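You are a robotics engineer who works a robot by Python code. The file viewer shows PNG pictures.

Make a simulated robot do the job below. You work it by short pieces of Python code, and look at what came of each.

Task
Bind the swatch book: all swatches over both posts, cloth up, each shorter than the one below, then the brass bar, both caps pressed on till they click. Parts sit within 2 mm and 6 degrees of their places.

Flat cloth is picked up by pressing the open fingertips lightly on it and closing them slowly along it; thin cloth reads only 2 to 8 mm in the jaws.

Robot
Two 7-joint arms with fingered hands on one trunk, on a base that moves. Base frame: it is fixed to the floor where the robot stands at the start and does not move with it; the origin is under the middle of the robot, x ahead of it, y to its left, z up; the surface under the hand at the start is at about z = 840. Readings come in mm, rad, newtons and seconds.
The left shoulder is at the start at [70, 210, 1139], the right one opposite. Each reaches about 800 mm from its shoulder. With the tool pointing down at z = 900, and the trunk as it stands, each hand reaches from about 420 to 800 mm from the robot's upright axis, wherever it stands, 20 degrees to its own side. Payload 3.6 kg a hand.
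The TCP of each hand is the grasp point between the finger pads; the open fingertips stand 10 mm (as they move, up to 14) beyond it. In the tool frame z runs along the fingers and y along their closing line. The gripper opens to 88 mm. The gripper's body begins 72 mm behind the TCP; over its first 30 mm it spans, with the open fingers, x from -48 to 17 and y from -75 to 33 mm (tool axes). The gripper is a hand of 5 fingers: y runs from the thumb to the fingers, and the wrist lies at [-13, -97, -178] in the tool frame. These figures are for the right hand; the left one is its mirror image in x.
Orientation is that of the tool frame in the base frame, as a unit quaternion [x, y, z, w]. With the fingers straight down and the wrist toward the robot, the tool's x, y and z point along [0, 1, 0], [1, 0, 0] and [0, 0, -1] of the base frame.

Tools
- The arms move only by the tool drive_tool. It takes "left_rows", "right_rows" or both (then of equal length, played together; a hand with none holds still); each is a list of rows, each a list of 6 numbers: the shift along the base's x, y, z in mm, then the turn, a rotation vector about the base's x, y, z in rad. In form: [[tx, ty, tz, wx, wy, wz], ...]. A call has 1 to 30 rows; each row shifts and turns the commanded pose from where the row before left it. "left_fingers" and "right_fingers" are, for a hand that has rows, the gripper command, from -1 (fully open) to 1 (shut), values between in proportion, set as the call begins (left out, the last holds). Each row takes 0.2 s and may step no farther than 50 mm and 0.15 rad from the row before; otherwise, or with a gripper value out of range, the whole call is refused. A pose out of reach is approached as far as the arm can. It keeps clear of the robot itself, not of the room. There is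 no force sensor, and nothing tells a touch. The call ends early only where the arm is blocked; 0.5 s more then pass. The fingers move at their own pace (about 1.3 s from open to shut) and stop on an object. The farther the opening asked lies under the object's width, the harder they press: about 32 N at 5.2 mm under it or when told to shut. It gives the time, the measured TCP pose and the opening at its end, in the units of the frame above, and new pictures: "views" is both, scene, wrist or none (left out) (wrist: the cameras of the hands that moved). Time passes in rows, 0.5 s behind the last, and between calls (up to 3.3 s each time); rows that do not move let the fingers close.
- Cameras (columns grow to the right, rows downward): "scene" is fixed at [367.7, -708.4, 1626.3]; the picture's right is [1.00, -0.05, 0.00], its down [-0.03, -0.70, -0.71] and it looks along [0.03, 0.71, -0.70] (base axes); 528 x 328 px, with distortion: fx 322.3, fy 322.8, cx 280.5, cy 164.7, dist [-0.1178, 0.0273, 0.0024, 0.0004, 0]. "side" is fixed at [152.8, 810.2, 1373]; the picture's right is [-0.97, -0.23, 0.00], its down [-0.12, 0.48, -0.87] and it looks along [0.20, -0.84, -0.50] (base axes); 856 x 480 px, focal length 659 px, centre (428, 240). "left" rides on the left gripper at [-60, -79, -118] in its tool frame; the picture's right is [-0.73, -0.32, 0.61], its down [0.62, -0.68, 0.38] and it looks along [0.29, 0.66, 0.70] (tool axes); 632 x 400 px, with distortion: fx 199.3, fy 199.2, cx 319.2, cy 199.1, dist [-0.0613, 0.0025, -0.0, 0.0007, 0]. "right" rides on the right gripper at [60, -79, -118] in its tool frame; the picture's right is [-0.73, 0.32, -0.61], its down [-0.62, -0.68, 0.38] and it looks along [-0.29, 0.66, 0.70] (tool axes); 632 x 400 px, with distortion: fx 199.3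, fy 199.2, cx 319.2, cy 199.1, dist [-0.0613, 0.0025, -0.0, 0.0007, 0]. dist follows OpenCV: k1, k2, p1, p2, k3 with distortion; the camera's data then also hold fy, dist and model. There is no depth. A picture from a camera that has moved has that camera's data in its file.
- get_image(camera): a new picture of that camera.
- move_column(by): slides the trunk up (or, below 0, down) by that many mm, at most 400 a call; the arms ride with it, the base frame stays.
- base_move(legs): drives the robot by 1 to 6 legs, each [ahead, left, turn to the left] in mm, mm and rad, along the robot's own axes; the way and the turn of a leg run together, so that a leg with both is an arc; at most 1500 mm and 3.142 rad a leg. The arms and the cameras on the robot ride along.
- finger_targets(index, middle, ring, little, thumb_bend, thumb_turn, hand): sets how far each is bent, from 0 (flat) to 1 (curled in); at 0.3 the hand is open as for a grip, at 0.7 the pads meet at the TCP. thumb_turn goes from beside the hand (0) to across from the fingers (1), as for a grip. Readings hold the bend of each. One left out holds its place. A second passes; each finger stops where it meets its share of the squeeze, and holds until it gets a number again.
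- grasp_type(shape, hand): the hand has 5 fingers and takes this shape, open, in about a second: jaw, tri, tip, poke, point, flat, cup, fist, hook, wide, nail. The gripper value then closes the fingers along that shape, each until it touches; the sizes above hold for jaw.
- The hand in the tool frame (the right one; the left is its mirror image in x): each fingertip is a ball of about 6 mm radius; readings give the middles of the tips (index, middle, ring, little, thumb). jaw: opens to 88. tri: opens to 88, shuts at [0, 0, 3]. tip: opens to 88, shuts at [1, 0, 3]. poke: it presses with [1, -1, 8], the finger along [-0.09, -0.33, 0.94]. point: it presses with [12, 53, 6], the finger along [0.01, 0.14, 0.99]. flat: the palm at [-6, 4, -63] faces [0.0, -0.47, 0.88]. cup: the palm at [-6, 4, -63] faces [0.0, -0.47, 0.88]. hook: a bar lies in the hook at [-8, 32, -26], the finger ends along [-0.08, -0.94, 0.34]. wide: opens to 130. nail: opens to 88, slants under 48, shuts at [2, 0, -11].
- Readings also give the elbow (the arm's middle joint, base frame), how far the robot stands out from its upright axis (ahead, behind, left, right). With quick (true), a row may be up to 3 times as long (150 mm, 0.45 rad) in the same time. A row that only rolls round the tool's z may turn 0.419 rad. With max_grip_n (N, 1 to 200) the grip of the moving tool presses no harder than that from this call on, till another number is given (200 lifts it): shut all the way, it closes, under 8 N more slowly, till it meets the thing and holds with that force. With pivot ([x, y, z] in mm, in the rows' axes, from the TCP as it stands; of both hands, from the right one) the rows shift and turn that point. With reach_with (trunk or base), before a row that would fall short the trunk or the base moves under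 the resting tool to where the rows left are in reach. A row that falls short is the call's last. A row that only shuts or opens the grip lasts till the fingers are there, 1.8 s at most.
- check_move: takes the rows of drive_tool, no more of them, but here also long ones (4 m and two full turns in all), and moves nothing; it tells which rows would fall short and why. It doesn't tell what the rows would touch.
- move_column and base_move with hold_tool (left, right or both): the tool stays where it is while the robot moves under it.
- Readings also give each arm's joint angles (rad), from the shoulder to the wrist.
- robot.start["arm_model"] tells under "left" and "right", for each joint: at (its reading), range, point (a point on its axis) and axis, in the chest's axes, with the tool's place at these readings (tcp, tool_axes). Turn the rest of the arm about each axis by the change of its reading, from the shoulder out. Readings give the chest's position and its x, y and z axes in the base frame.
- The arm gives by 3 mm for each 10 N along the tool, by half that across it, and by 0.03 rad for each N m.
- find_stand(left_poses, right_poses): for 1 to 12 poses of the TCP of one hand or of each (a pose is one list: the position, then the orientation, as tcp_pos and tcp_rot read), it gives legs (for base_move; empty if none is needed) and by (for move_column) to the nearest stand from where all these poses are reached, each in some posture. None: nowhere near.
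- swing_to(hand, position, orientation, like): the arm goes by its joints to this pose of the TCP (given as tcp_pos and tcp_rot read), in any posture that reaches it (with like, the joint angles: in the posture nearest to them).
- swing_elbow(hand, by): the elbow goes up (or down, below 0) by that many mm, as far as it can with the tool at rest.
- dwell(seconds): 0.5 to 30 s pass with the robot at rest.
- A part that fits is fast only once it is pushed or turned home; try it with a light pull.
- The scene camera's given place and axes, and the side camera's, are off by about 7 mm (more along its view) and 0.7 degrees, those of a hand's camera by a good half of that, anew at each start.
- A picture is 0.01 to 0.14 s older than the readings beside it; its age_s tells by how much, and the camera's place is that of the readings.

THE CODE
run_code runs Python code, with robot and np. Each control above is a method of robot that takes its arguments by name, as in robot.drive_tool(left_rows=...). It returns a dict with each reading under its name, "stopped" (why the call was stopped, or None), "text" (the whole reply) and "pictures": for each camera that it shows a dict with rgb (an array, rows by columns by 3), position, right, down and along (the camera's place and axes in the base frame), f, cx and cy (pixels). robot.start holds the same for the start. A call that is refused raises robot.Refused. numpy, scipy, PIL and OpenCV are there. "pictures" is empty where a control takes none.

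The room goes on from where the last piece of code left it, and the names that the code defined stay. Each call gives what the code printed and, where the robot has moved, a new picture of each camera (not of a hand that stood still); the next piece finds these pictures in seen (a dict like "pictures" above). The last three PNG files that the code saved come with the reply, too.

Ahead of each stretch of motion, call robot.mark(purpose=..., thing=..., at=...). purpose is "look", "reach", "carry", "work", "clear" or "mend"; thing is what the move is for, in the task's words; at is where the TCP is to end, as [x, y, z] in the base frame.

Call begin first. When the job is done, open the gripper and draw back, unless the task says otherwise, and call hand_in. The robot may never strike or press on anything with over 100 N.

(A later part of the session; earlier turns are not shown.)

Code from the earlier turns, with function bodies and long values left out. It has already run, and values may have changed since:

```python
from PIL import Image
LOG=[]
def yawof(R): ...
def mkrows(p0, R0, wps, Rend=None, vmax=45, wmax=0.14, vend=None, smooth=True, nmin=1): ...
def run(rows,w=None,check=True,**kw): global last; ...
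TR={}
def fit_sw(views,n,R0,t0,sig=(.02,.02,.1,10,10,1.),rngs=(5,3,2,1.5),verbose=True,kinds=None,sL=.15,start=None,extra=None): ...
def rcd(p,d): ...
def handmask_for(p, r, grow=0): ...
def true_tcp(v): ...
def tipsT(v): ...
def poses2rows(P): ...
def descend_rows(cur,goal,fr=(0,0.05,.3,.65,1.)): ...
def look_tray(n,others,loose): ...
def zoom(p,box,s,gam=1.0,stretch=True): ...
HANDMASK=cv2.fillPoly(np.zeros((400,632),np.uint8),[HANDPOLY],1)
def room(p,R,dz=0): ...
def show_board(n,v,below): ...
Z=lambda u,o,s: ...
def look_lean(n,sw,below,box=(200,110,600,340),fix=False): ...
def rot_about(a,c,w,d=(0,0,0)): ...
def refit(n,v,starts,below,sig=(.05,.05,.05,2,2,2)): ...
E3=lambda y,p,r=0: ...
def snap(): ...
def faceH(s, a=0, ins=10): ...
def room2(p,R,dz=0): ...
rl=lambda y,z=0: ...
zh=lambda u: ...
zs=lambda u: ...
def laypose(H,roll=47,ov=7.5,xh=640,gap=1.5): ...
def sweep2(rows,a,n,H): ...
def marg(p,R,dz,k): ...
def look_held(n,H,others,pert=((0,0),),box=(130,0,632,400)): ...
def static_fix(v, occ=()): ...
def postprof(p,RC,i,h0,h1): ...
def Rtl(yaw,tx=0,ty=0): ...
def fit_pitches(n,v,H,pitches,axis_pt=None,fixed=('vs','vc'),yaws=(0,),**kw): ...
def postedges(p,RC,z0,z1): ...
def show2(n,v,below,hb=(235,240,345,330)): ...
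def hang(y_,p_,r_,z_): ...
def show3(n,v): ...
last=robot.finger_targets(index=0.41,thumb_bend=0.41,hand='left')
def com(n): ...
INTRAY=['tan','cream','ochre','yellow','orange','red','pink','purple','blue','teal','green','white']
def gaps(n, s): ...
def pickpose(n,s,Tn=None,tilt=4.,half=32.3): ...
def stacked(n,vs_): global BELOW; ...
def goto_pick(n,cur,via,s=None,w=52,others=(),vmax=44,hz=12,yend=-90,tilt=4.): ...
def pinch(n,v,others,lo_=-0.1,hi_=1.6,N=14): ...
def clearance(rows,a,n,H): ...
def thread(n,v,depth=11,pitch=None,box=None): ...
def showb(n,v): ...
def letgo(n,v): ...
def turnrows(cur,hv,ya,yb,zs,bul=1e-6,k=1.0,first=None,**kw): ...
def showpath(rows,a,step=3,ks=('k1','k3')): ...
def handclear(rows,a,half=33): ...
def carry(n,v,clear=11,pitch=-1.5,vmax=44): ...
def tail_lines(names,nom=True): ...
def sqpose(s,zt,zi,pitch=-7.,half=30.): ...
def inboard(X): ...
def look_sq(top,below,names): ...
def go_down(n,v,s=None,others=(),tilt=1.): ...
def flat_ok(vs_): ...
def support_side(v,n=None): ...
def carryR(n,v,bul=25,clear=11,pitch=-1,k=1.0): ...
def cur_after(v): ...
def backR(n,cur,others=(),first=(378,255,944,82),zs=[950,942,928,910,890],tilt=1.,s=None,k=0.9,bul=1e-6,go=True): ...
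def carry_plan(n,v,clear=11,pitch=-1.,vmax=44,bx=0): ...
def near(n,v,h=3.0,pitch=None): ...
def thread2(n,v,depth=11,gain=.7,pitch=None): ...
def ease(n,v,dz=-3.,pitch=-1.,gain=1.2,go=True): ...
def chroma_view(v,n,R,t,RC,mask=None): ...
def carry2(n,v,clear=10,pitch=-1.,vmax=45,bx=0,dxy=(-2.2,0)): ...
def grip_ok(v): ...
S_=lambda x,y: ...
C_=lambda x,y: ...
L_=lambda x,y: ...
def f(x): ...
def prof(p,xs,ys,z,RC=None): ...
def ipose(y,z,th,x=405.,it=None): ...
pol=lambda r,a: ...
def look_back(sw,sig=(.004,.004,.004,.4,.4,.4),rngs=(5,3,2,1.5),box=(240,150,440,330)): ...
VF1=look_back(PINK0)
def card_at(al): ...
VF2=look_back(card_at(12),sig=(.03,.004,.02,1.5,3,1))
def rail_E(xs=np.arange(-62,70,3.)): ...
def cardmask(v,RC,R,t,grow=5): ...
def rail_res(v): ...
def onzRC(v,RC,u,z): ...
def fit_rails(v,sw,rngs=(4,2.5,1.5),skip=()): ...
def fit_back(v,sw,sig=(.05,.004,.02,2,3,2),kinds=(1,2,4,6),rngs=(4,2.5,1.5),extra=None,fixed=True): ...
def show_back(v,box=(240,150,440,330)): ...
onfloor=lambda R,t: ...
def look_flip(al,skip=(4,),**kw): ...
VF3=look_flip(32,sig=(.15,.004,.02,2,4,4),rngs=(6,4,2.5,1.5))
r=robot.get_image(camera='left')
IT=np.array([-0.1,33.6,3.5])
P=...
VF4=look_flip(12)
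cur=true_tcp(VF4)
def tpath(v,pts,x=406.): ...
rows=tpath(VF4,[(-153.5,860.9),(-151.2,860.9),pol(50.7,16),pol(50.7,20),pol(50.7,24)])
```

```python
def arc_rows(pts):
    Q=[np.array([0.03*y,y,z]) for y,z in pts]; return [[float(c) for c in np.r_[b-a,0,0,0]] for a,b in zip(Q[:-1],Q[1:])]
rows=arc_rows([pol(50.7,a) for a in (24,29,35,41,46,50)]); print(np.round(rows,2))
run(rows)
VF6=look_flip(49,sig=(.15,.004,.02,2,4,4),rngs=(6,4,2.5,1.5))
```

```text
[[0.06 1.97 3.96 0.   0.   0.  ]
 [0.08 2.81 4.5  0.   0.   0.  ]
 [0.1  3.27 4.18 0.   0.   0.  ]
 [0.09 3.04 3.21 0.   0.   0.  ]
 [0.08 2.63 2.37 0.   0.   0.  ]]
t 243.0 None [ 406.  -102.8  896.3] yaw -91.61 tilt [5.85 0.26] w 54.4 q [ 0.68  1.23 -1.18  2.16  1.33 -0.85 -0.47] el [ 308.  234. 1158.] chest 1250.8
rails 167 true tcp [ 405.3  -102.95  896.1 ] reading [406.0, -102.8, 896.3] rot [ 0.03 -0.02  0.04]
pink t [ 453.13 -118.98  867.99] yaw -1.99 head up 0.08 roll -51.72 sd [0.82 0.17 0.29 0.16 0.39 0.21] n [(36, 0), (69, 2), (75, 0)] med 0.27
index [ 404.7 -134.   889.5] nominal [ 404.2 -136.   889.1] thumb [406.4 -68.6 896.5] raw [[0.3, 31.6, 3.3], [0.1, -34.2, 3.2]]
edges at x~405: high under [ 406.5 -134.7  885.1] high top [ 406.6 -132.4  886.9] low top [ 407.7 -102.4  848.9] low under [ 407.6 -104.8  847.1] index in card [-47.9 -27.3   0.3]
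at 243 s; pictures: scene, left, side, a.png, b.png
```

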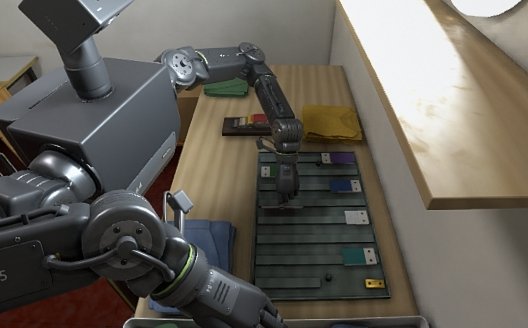

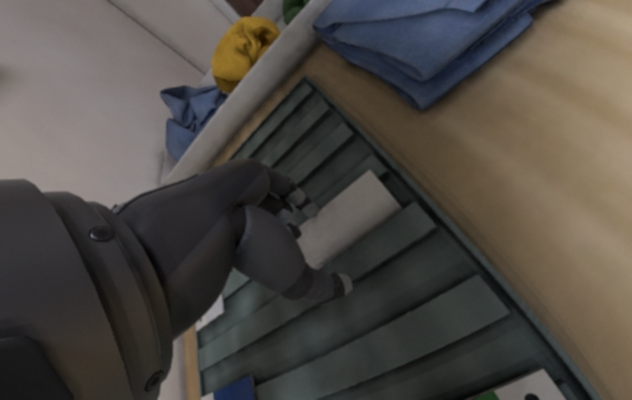

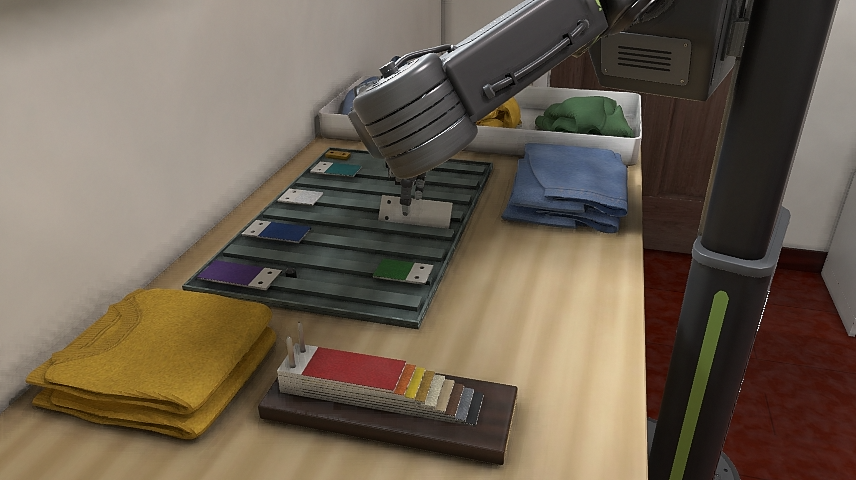

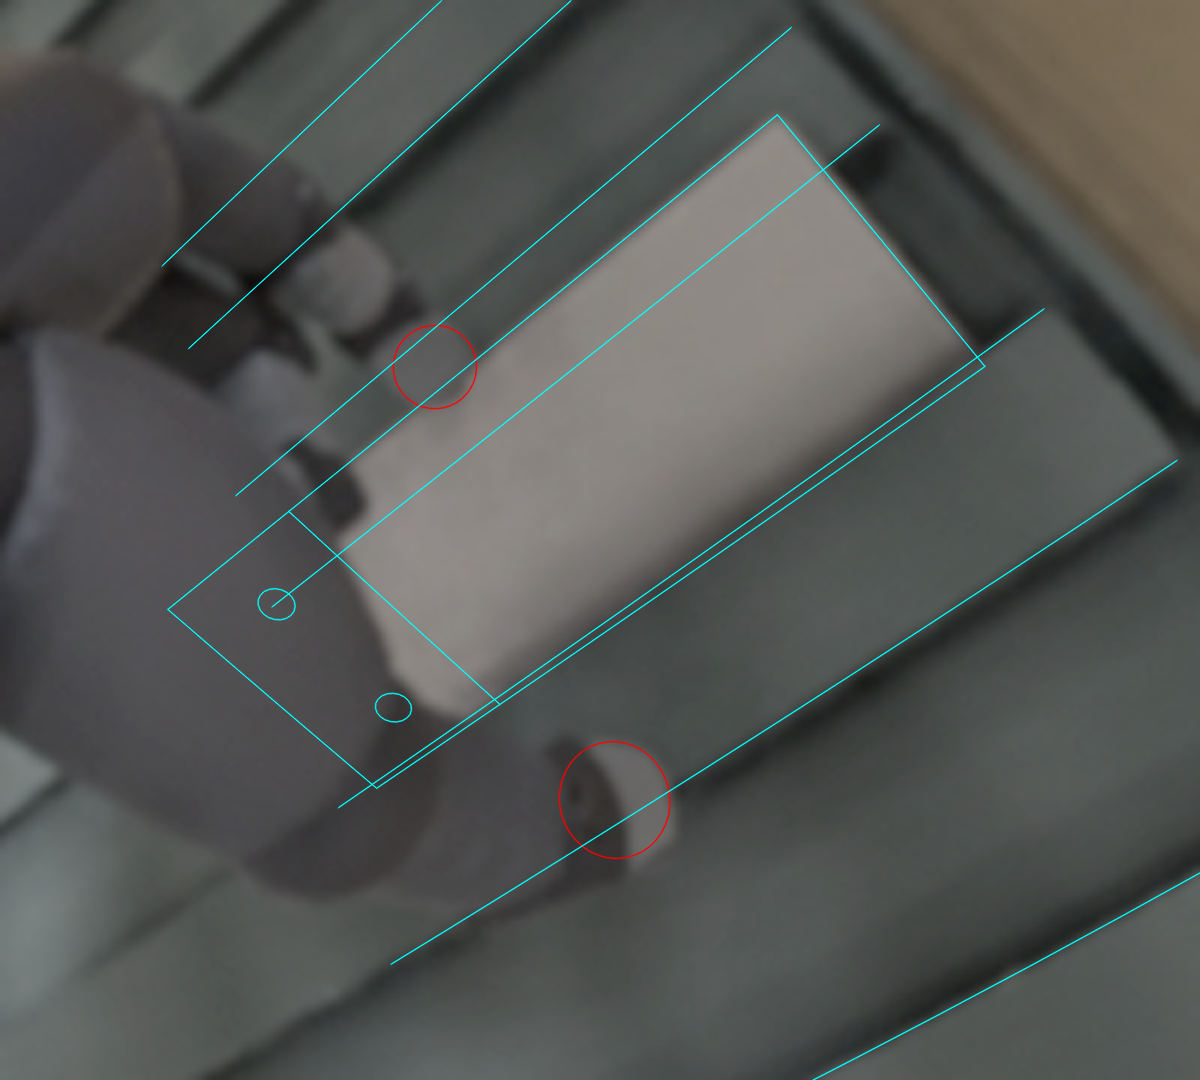

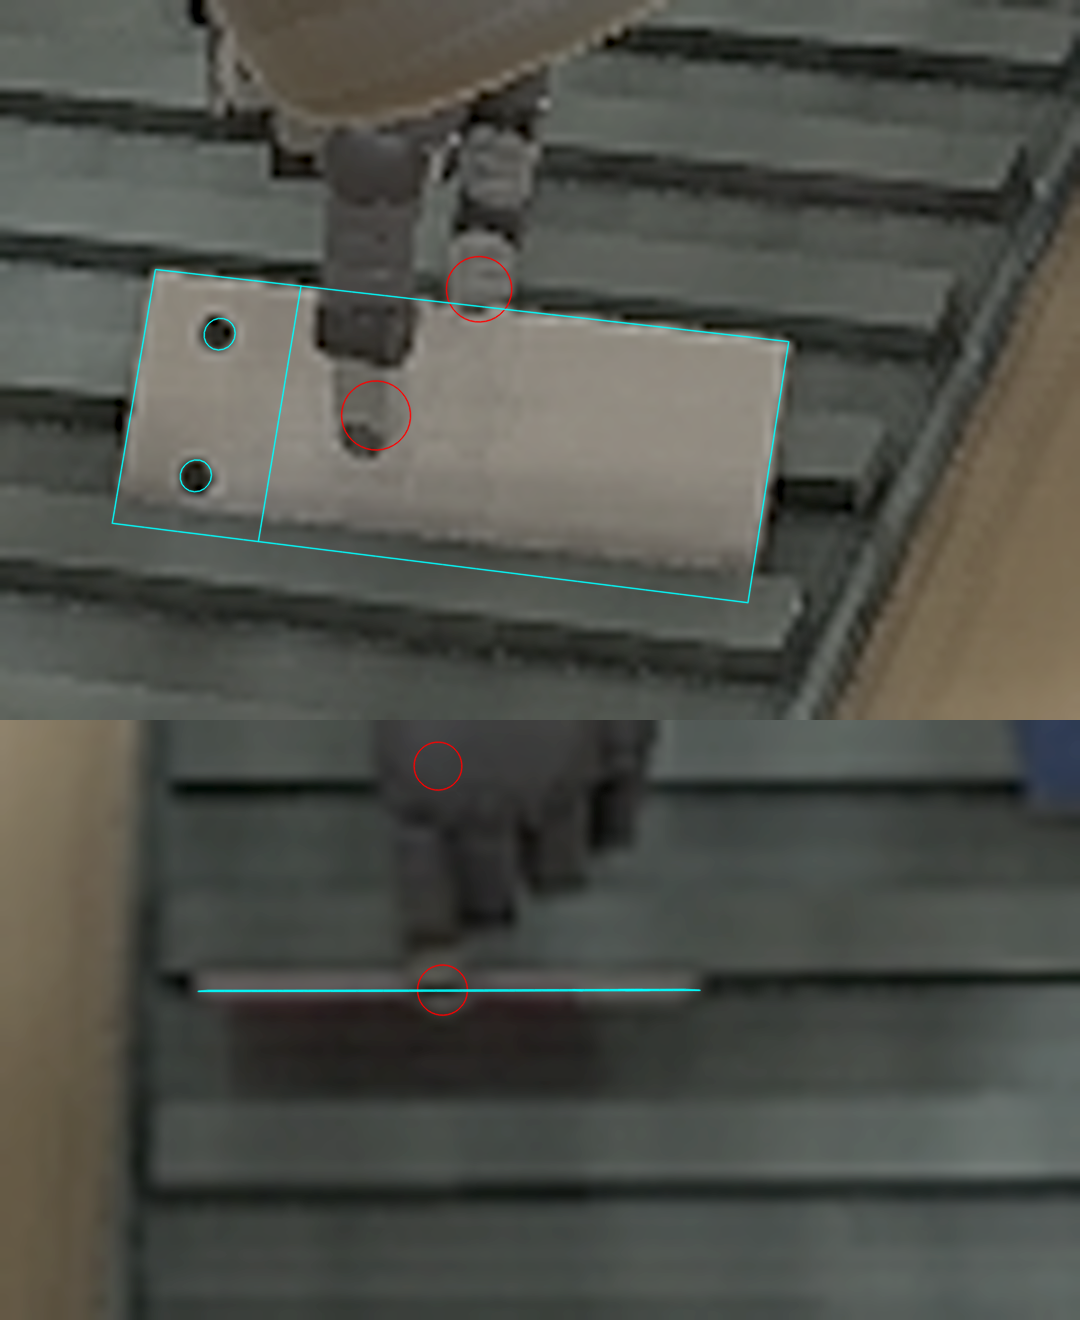

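```python
pts=[pol(50.7,50),pol(50.7,56),pol(50.8,63),pol(51,70),pol(51.2,77),pol(51.4,83),pol(51.5,88)]
y0,z0=pts[-1]; pts+=[(y0+4,z0),(y0+8,z0),(y0+12,z0+.3),(y0+16,z0+2.5)]
rows=arc_rows(pts); print(np.round(rows,2))
run(rows)
v=snap(); VF7=v
Image.fromarray(zoom(v,(240,130,460,330),6,.7)).save('a.png')
Image.fromarray(np.vstack([zoom(v['vs'],(355,175,475,255),9,.8),zoom(v['vc'],(245,180,335,230),12,.8)])).save('b.png')
```

```text
[[0.13 4.24 3.19 0.   0.   0.  ]
 [0.16 5.29 3.23 0.   0.   0.  ]
 [0.17 5.62 2.66 0.   0.   0.  ]
 [0.18 5.93 1.96 0.   0.   0.  ]
 [0.16 5.25 1.13 0.   0.   0.  ]
 [0.13 4.47 0.45 0.   0.   0.  ]
 [0.12 4.   0.   0.   0.   0.  ]
 [0.12 4.   0.   0.   0.   0.  ]
 [0.12 4.   0.3  0.   0.   0.  ]
 [0.12 4.   2.2  0.   0.   0.  ]]
t 245.5 None [408.9 -55.7 910.2] yaw -91.61 tilt [6.08 0.26] w 54.3 q [ 0.66  1.4  -1.16  2.19  1.5  -0.81 -0.64] el [ 280.  259. 1199.] chest 1250.8
at 246 s; pictures: scene, left, side, a.png, b.png
```

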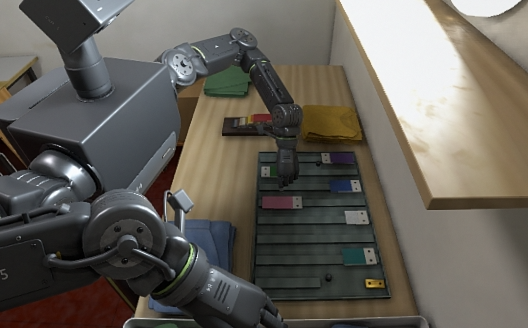

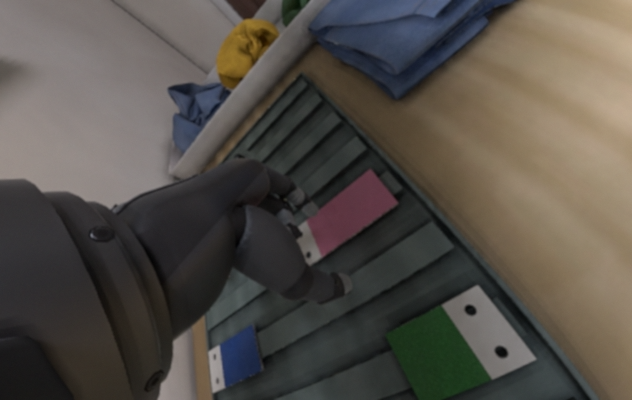

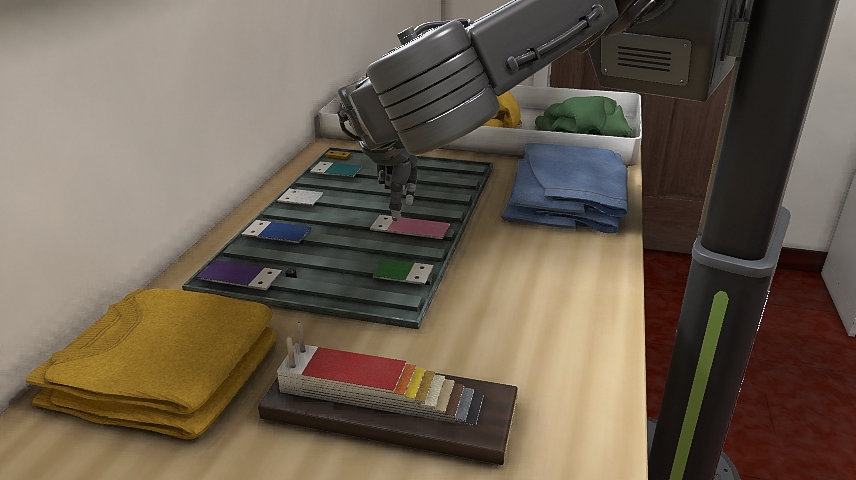

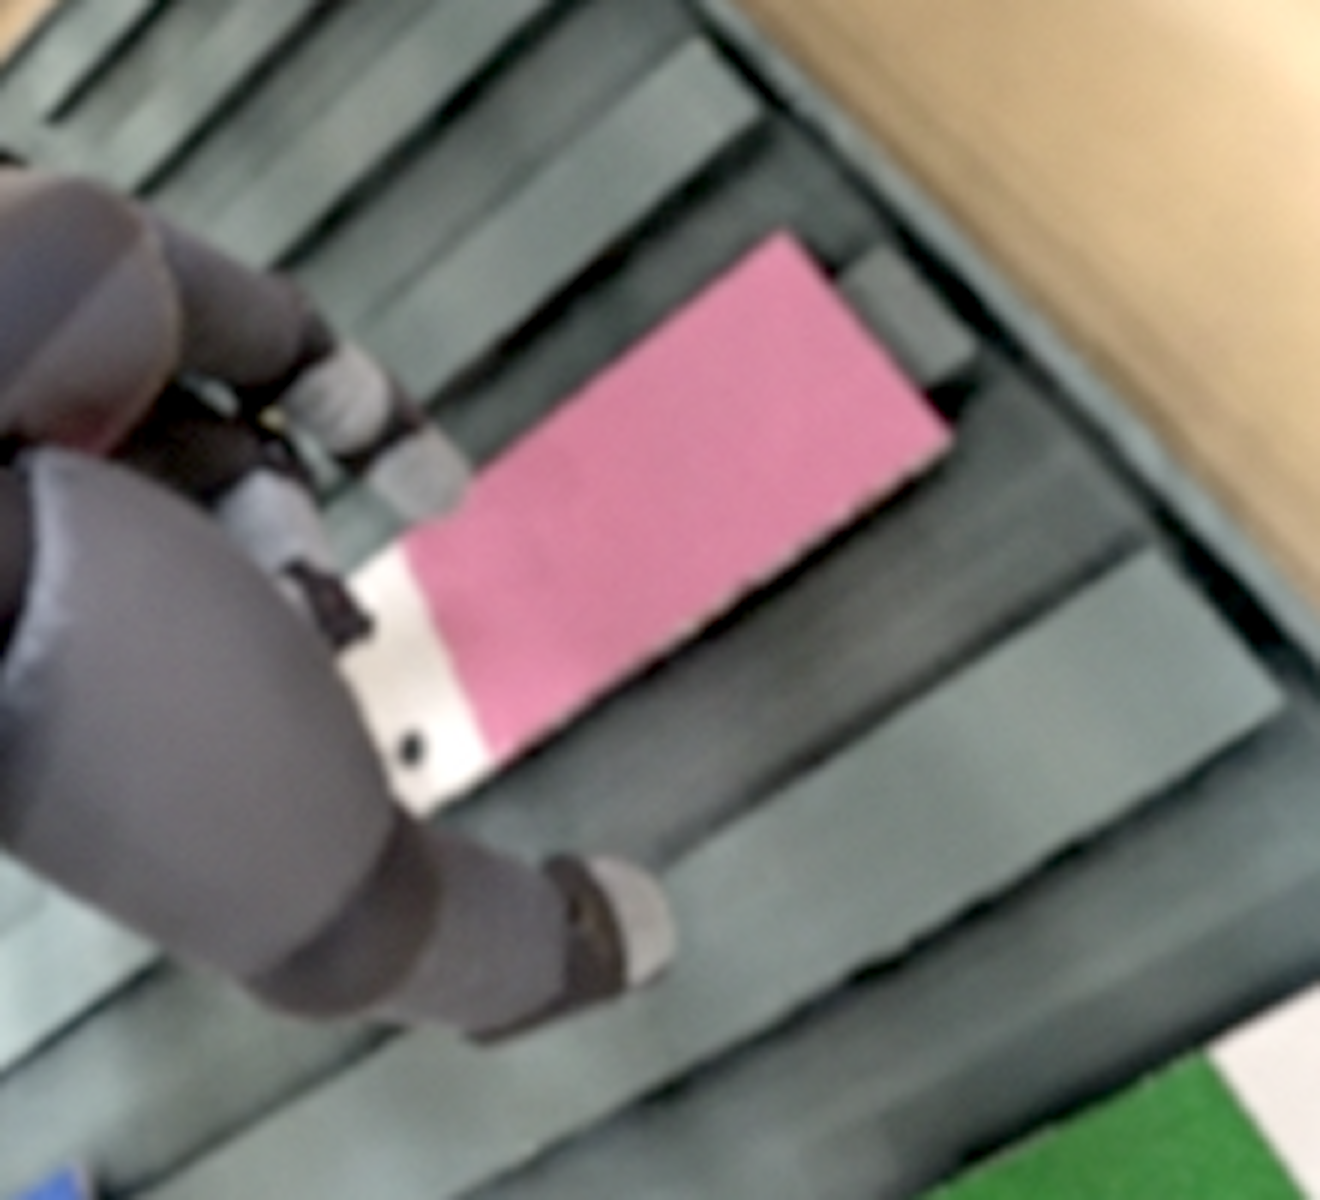

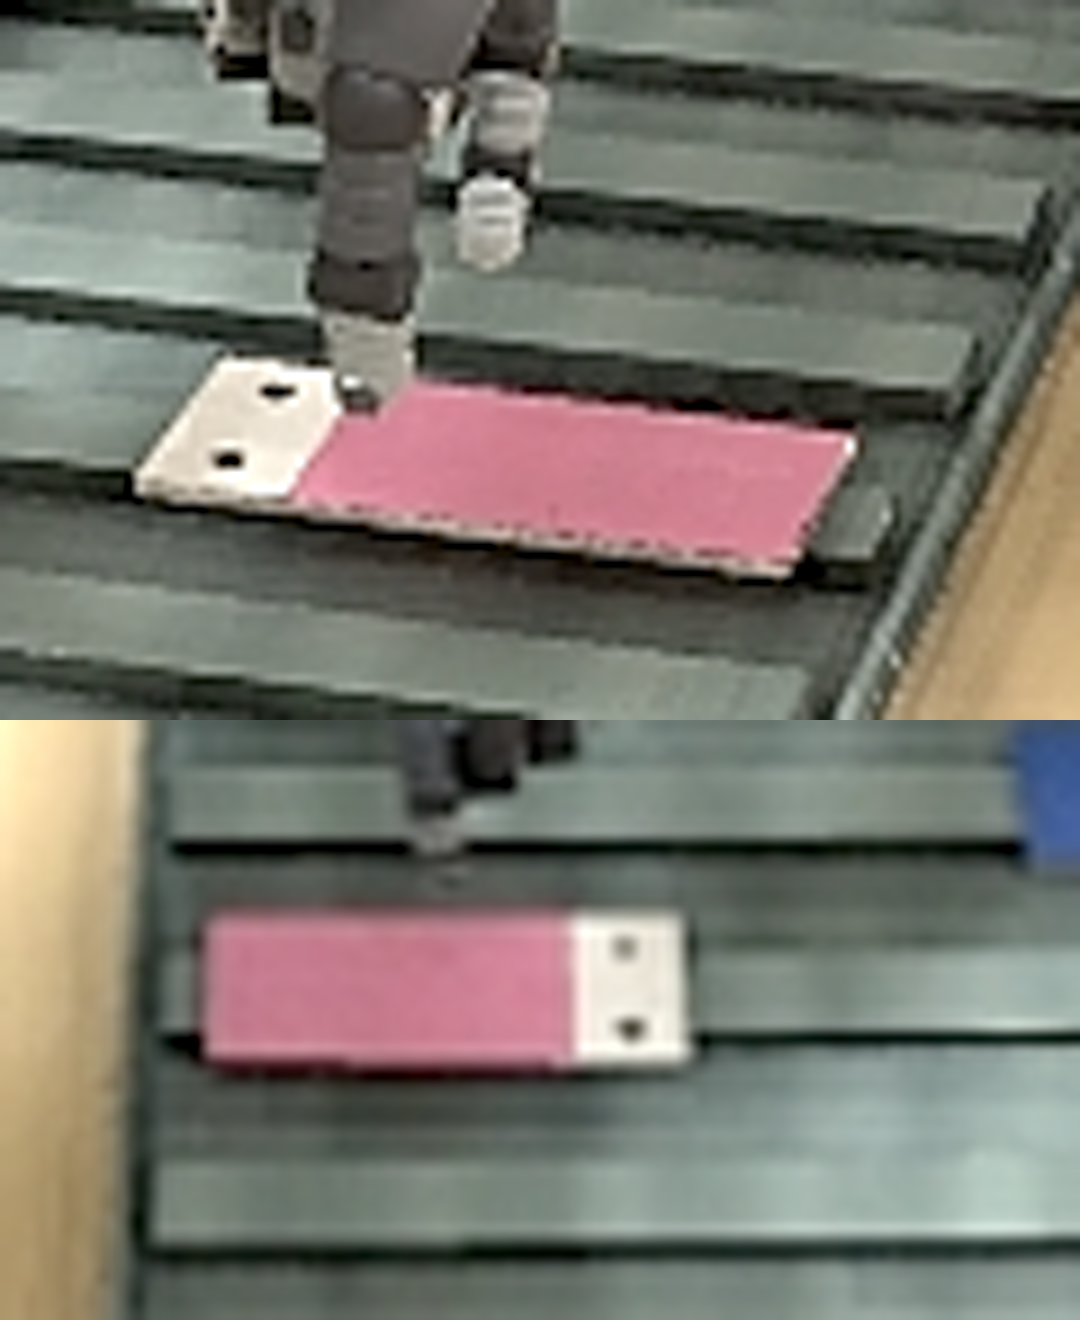

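```python
v=VF7; TR['pink']=(E3(-1.7,0,0),np.array([453.,-87.,858.7])); INTRAY.insert(0,'pink'); Z0=1.4
fit_rails(v,TR['pink'],skip=(4,5))
sw=fit_sw([(v,HANDMASK,rcd(v,v['d'])),(v['vs'],handmask_for(v['vs'],last),None),(v['vc'],handmask_for(v['vc'],last),None)],'pink',*TR['pink'],sig=(.01,.005,.03,3,4,.3),rngs=(5,3,2,1.5))
TR['pink']=(E3(np.degrees(np.arctan2(sw[0][1,0],sw[0][0,0])),0,0),np.r_[sw[1][:2],858.7])
cur=true_tcp(v); s=com('pink')+1.5; g=pickpose('pink',s,tilt=0.); hv=(g[0]+[0,0,9],g[1])
rows=mkrows(cur[0],cur[1],[(cur[0][0]*.3+hv[0][0]*.7,cur[0][1]*.15+hv[0][1]*.85,888,-91.6),(*hv[0],yawof(g[1]))],Rend=g[1],vmax=22); print(np.round(rows,2))
robot.mark(purpose='mend',thing='pink swatch (grip anew)',at=[float(x) for x in g[0]])
run(rows,w=52)
VP1=look_tray('pink',['green'],('pink',))
```

```text
rails 187 true tcp [408.2  -55.43 911.05] reading [408.9, -55.7, 910.2] rot [0.01 0.01 0.04]
pink t [454.48 -92.09 858.55] yaw -2.26 head up 0.02 roll -0.98 sd [0.3  0.17 0.2  0.11 0.23 0.16] n [(90, 0), (128, 2), (138, 1)] med 0.28
[[ -0.18  -6.74  -2.7   -0.02  -0.     0.  ]
 [ -0.36 -12.32  -7.64  -0.03  -0.     0.  ]
 [ -0.47 -11.16 -14.12  -0.04  -0.     0.  ]
 [ -0.26  -3.7  -11.51  -0.03  -0.    -0.01]
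 [ -0.11  -0.85  -5.99  -0.01  -0.    -0.  ]]
t 247.1 None [407.  -89.6 869. ] yaw -92.06 tilt [-1.15 -0.09] w 52.2 q [ 0.58  1.28 -1.19  2.08  1.51 -0.64 -0.75] el [ 291.  245. 1161.] chest 1250.8
d [ 0.06 -0.03  0.04] [-0.71 -1.31  2.48] sd [0.38 0.29 0.42] true tcp [406.03 -91.02 869.7 ] {'pink': (64, 0, [-0.9, -1.5, 0.1]), 'green': (14, 0, [0.0, 0.0, 0.0])}
tcp in swatch frame [-47.64   0.78  11.  ] tips [[-47.1, -31.1, 8.1], [-40.6, 4.7, 51.6], [-26.8, 7.3, 57.3], [-17.9, 8.0, 62.8], [-47.4, 33.0, 7.8]]
at 247 s; pictures: scene, left, side, a.png
```

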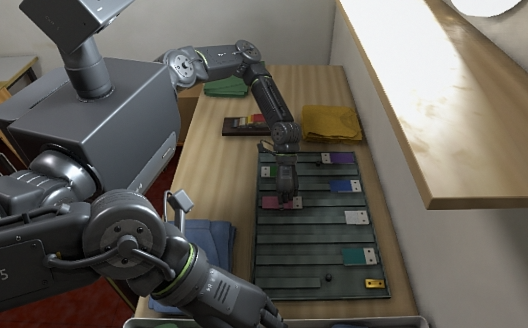

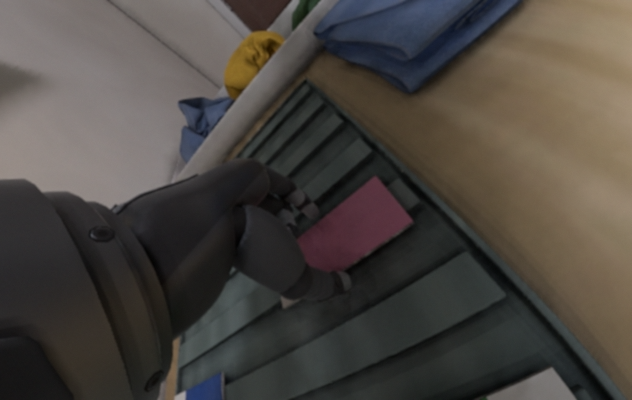

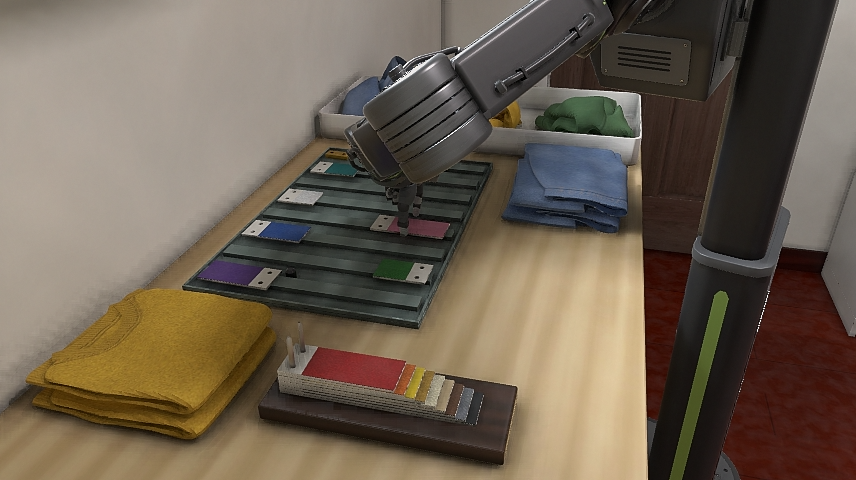

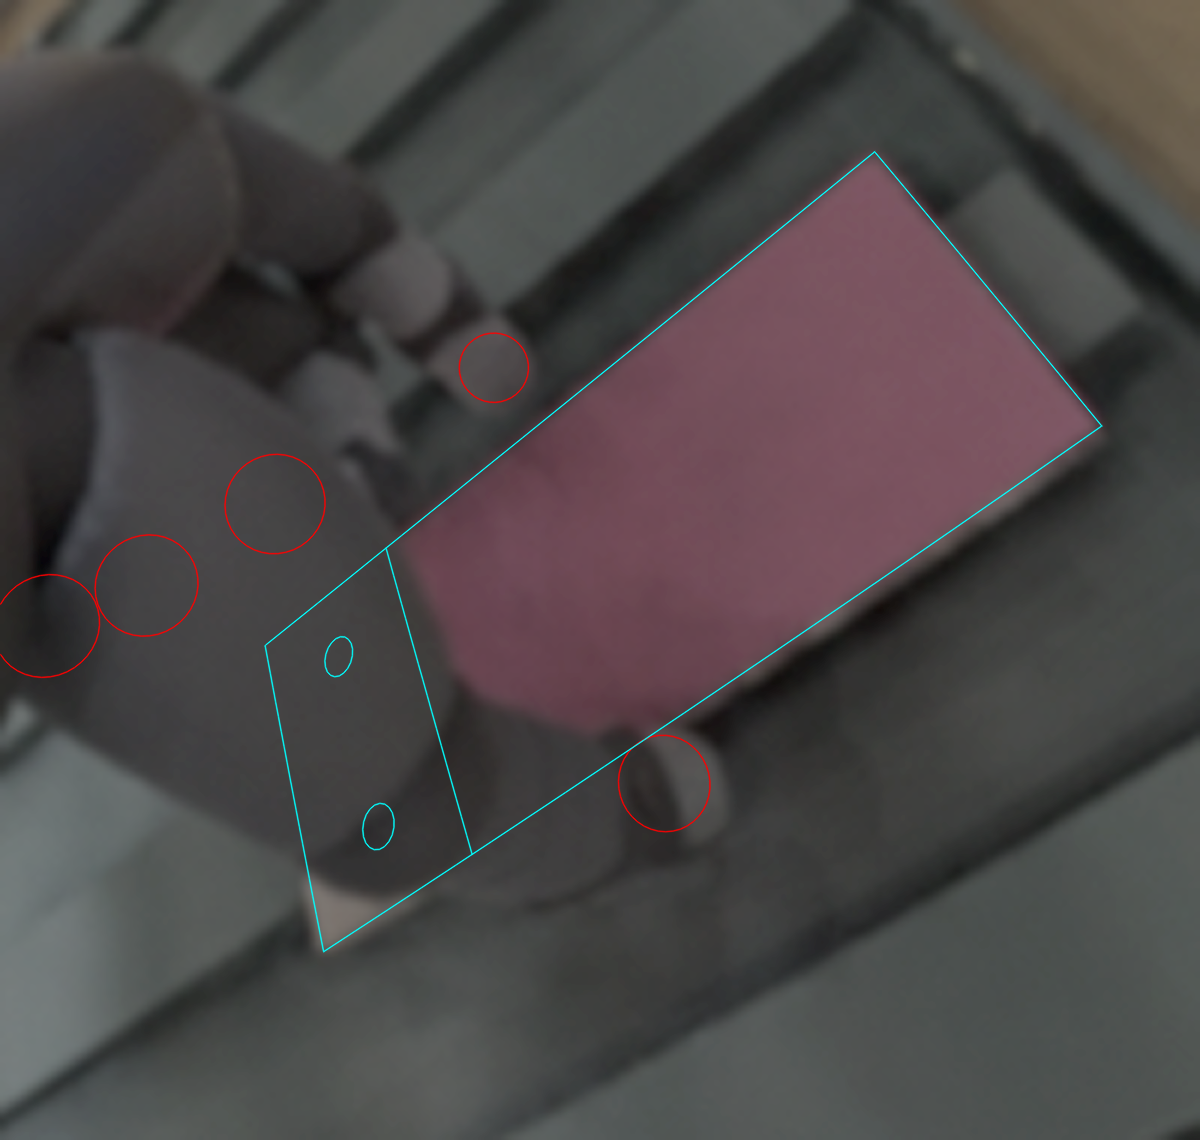

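```python
VP2=go_down('pink',VP1,s=com('pink')+1.5,others=[],tilt=0.)
v=dict(VP2); fit_rails(v,VP2['sw'],skip=(4,5))
```

```text
move [-0.09 -0.78 -9.6 ]
t 248.2 None [406.6 -89.2 858.4] yaw -92.06 tilt [-1.15  0.02] w 52.2 q [ 0.56  1.27 -1.2   2.06  1.5  -0.63 -0.76] el [ 290.  243. 1160.] chest 1250.8
d [ 0.01  0.02 -0.  ] [-0.45 -0.54  1.84] sd [1.34 1.34 0.29] true tcp [406.18 -89.63 859.26] {'pink': (60, 0, [0.5, 1.9, -0.0])}
tcp in swatch frame [-48.     0.2    0.56] tips [[-47.4, -31.7, -2.3], [-40.9, 4.2, 41.1], [-27.1, 6.8, 46.8], [-18.2, 7.5, 52.3], [-47.8, 32.4, -2.6]]
rails 178 true tcp [405.89 -90.22 859.35] reading [406.6, -89.2, 858.4] rot [ 0.06 -0.02 -0.  ]
at 248 s; pictures: scene, left, side, a.png
```

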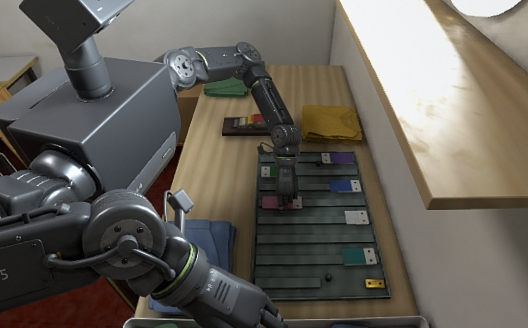

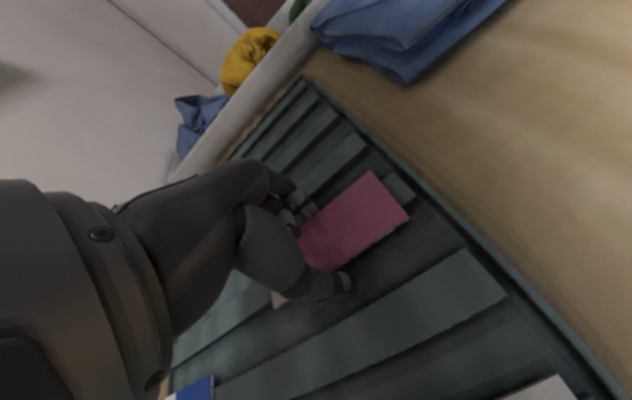

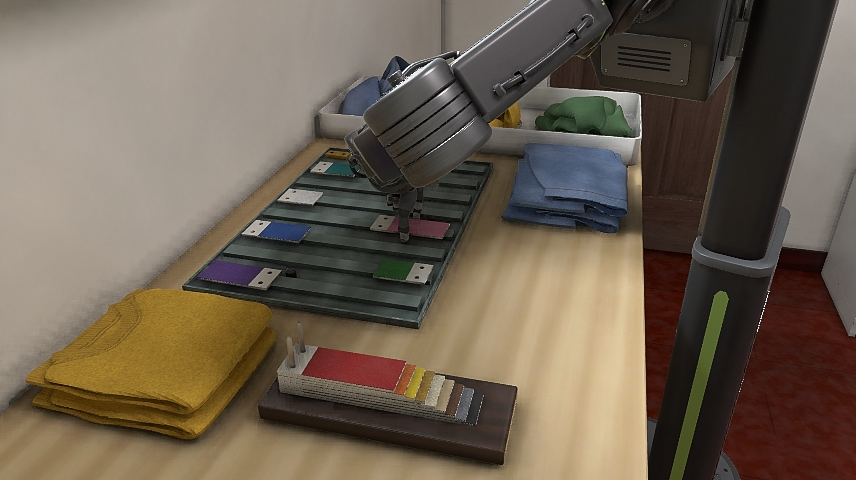

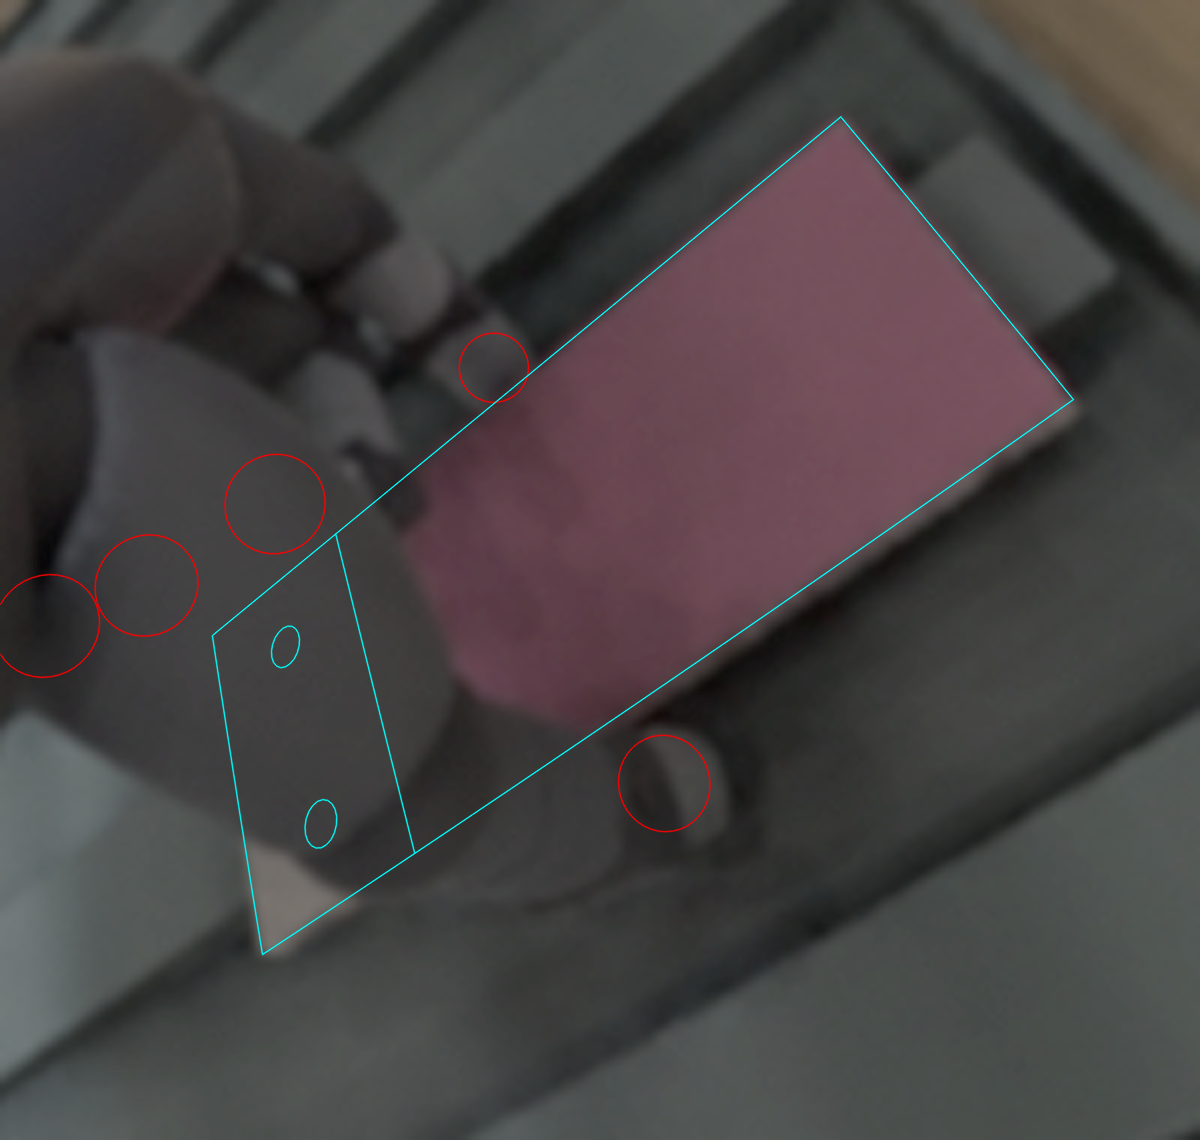

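```python
def pinch(n,v,others,lo_=0.9,hi_=2.1,N=14,aim=1.45):
    for k in range(2):
        dz=true_tcp(v)[0][2]-858.7
        if lo_<dz<hi_: break
        print('height off',dz); run([[0,0,float((aim-dz)*(0.9 if dz<aim else .7)),0,0,0]]); v=look_tray(n,list(others),(n,))
    dz=true_tcp(v)[0][2]-858.7
    if not lo_<dz<hi_: raise RuntimeError('height')
    TR[n]=v['sw']
    run([[0,0,0,0,0,0]],w=39,max_grip_n=N); print(last['left_fingertips'])
    v=look_tray(n,list(others),(n,))
    Rs,ts=fit_sw([(v,HANDMASK,rcd(v,v['d']))],n,*v['sw'],sig=(.03,.003,.03,3,3,.4),rngs=(3,2,1.5)); print(((tipsT(v)-ts)@Rs).round(1)[[0,4]].tolist())
    return v
def go_down(n,v,s=None,others=(),tilt=1.,up=.75):
    s=com(n)+1.5 if s is None else s
    cur=true_tcp(v); TR[n]=v['sw']; g=pickpose(n,s,tilt=tilt); print('move',g[0]-cur[0])
    run(descend_rows(cur,(g[0]+[0,0,up],g[1]),fr=(0.1,.45,.8,1.)))
    return look_tray(n,list(others),(n,))
VP3=pinch('pink',VP2,[])
```

```text
height off 0.5619921141059194
t 248.4 None [406.5 -89.3 858.4] yaw -92.06 tilt [-1.15  0.02] w 52.2 q [ 0.56  1.27 -1.2   2.06  1.5  -0.62 -0.76] el [ 290.  243. 1160.] chest 1250.8
d [-0.    0.03 -0.01] [-0.45 -0.56  1.79] sd [1.34 1.34 0.3 ] true tcp [406.09 -89.77 859.22] {'pink': (60, 0, [0.5, 2.0, 0.1])}
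tcp in swatch frame [-48.05   0.08   0.52] tips [[-47.5, -31.8, -2.4], [-40.9, 4.0, 41.1], [-27.1, 6.6, 46.7], [-18.2, 7.3, 52.2], [-47.8, 32.3, -2.7]]
height off 0.5230182452316967
t 249.0 None [406.7 -90.6 859.4] yaw -92.06 tilt [-1.15 -0.09] w 52.2 q [ 0.56  1.27 -1.2   2.06  1.5  -0.63 -0.76] el [ 289.  245. 1156.] chest 1250.8
d [-0.02  0.03 -0.  ] [-0.64 -0.68  1.34] sd [1.34 1.35 0.29] true tcp [406.25 -90.76 860.78] {'pink': (58, 0, [0.9, 1.5, 0.0])}
tcp in swatch frame [-48.29  -0.45   2.08] tips [[-47.7, -32.3, -0.8], [-41.2, 3.5, 42.6], [-27.4, 6.1, 48.3], [-18.5, 6.8, 53.8], [-48.0, 31.8, -1.2]]
t 250.4 None [406.8 -90.5 859.4] yaw -92.06 tilt [-1.15 -0.09] w 40.1 q [ 0.56  1.27 -1.2   2.06  1.5  -0.63 -0.76] el [ 289.  245. 1156.] chest 1250.8
[[0.1, 27.1, 2.4], [6.5, -3.2, -45.5], [21.3, -5.8, -50.4], [30.1, -6.1, -56.2], [0.8, -27.8, 1.9]]
d [-0.06  0.06 -0.  ] [-0.45 -0.58  1.33] sd [1.34 1.34 0.28] true tcp [406.55 -90.55 860.76] {'pink': (60, 0, [0.1, 1.0, 0.1])}
tcp in swatch frame [-48.09  -1.2    2.06] tips [[-48.1, -28.3, 0.2], [-41.6, 2.9, 47.5], [-26.8, 5.6, 52.4], [-18.1, 5.9, 58.2], [-47.2, 26.6, -0.4]]
pink t [455.01 -90.71 858.89] yaw -2.31 head up 0.03 roll -1.51 sd [0.42 0.17 0.25 0.2  0.39 0.22] n [(60, 0)] med 0.13
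[[-48.3, -28.9, -0.7], [-47.7, 26.0, 0.1]]
at 250 s; pictures: scene, left, side, a.png
```

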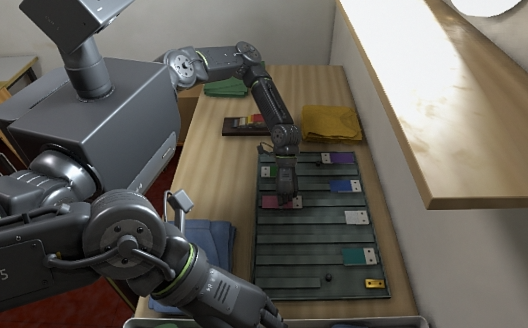

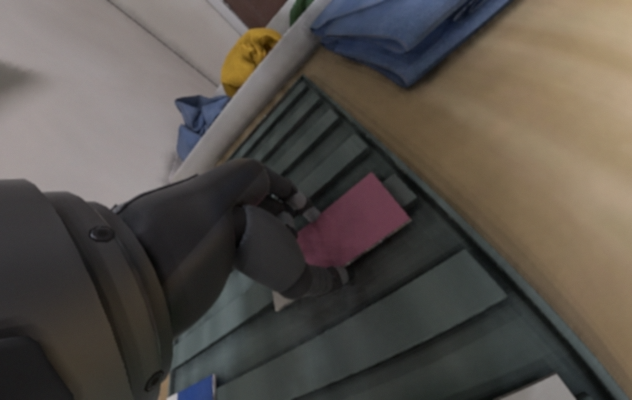

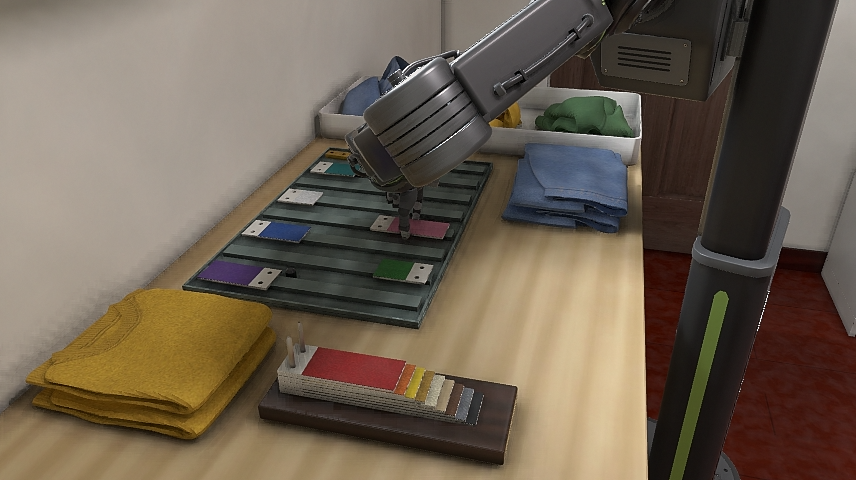

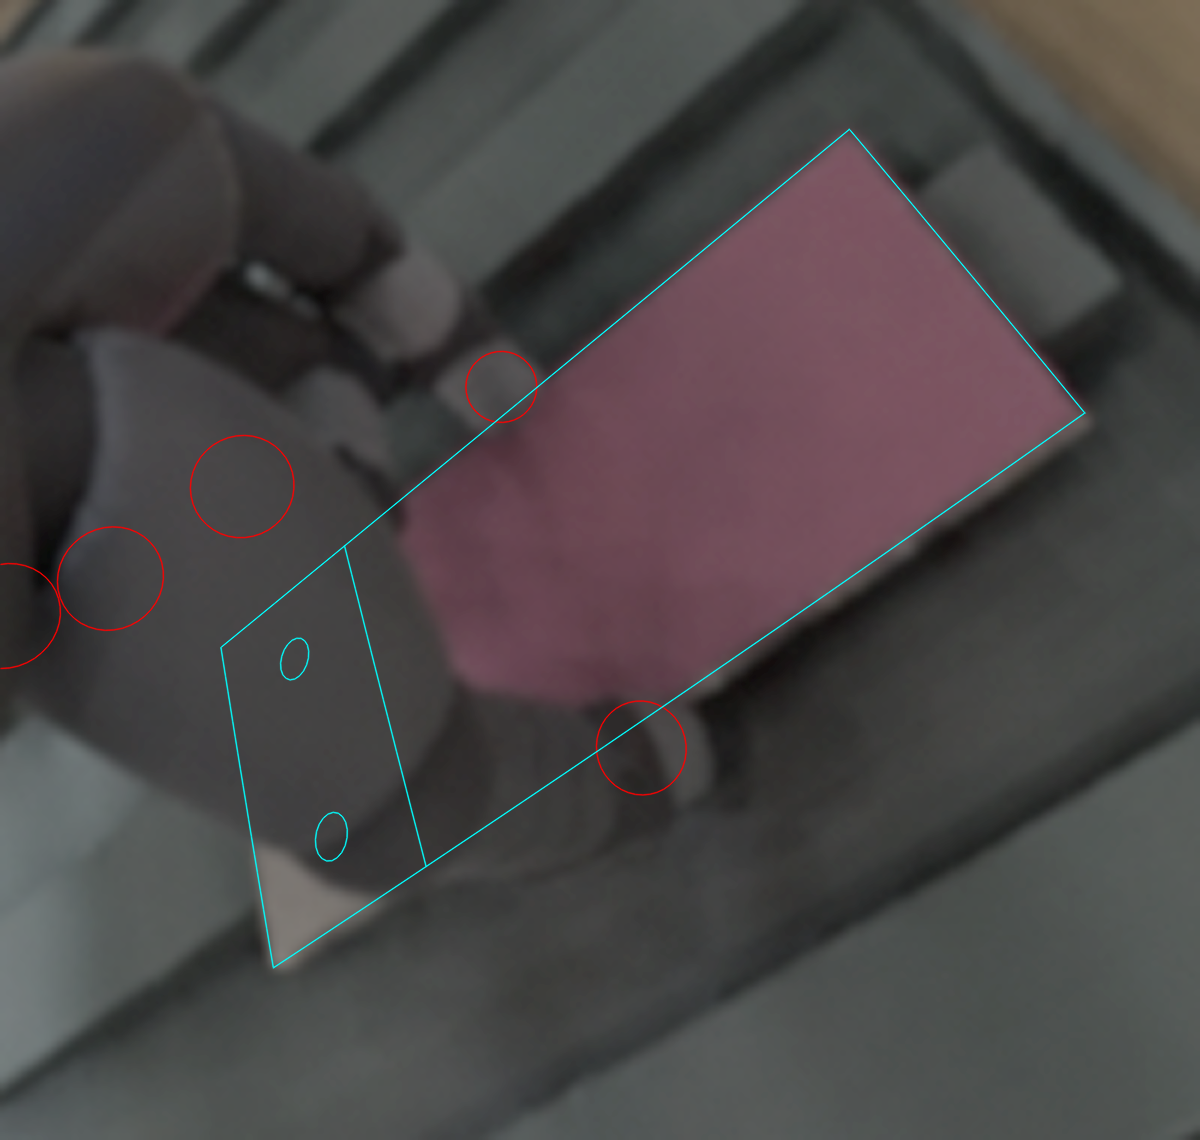

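```python
run([[0,0,-1.0,0,0,0],[0]*6,[0]*6,[0]*6])
VP3=look_tray('pink',[],('pink',)); v=dict(VP3); fit_rails(v,VP3['sw'],skip=(4,5)); print(last['left_fingertips'])
```

```text
t 251.6 None [407.3 -90.2 859.6] yaw -92.06 tilt [-1.15 -0.09] w 41.1 q [ 0.56  1.27 -1.2   2.06  1.5  -0.62 -0.76] el [ 289.  245. 1156.] chest 1250.8
d [-0.01  0.07  0.  ] [ 0.27 -0.6   1.8 ] sd [1.34 1.34 0.32] true tcp [406.63 -90.3  860.14] {'pink': (59, 0, [-0.0, 1.2, -0.4])}
tcp in swatch frame [-47.85  -1.48   1.44] tips [[-48.7, -27.5, -0.5], [-42.0, 2.2, 50.6], [-27.5, 3.7, 56.4], [-16.9, 4.4, 60.6], [-47.6, 27.2, -1.3]]
rails 179 true tcp [406.6  -89.76 860.22] reading [407.3, -90.2, 859.6] rot [0.08 0.03 0.1 ]
[[-1.0, 26.0, 2.5], [6.1, -2.7, -49.2], [20.6, -4.0, -55.0], [31.2, -4.5, -59.1], [0.4, -28.7, 2.2]]
at 252 s; pictures: scene, side, a.png
```

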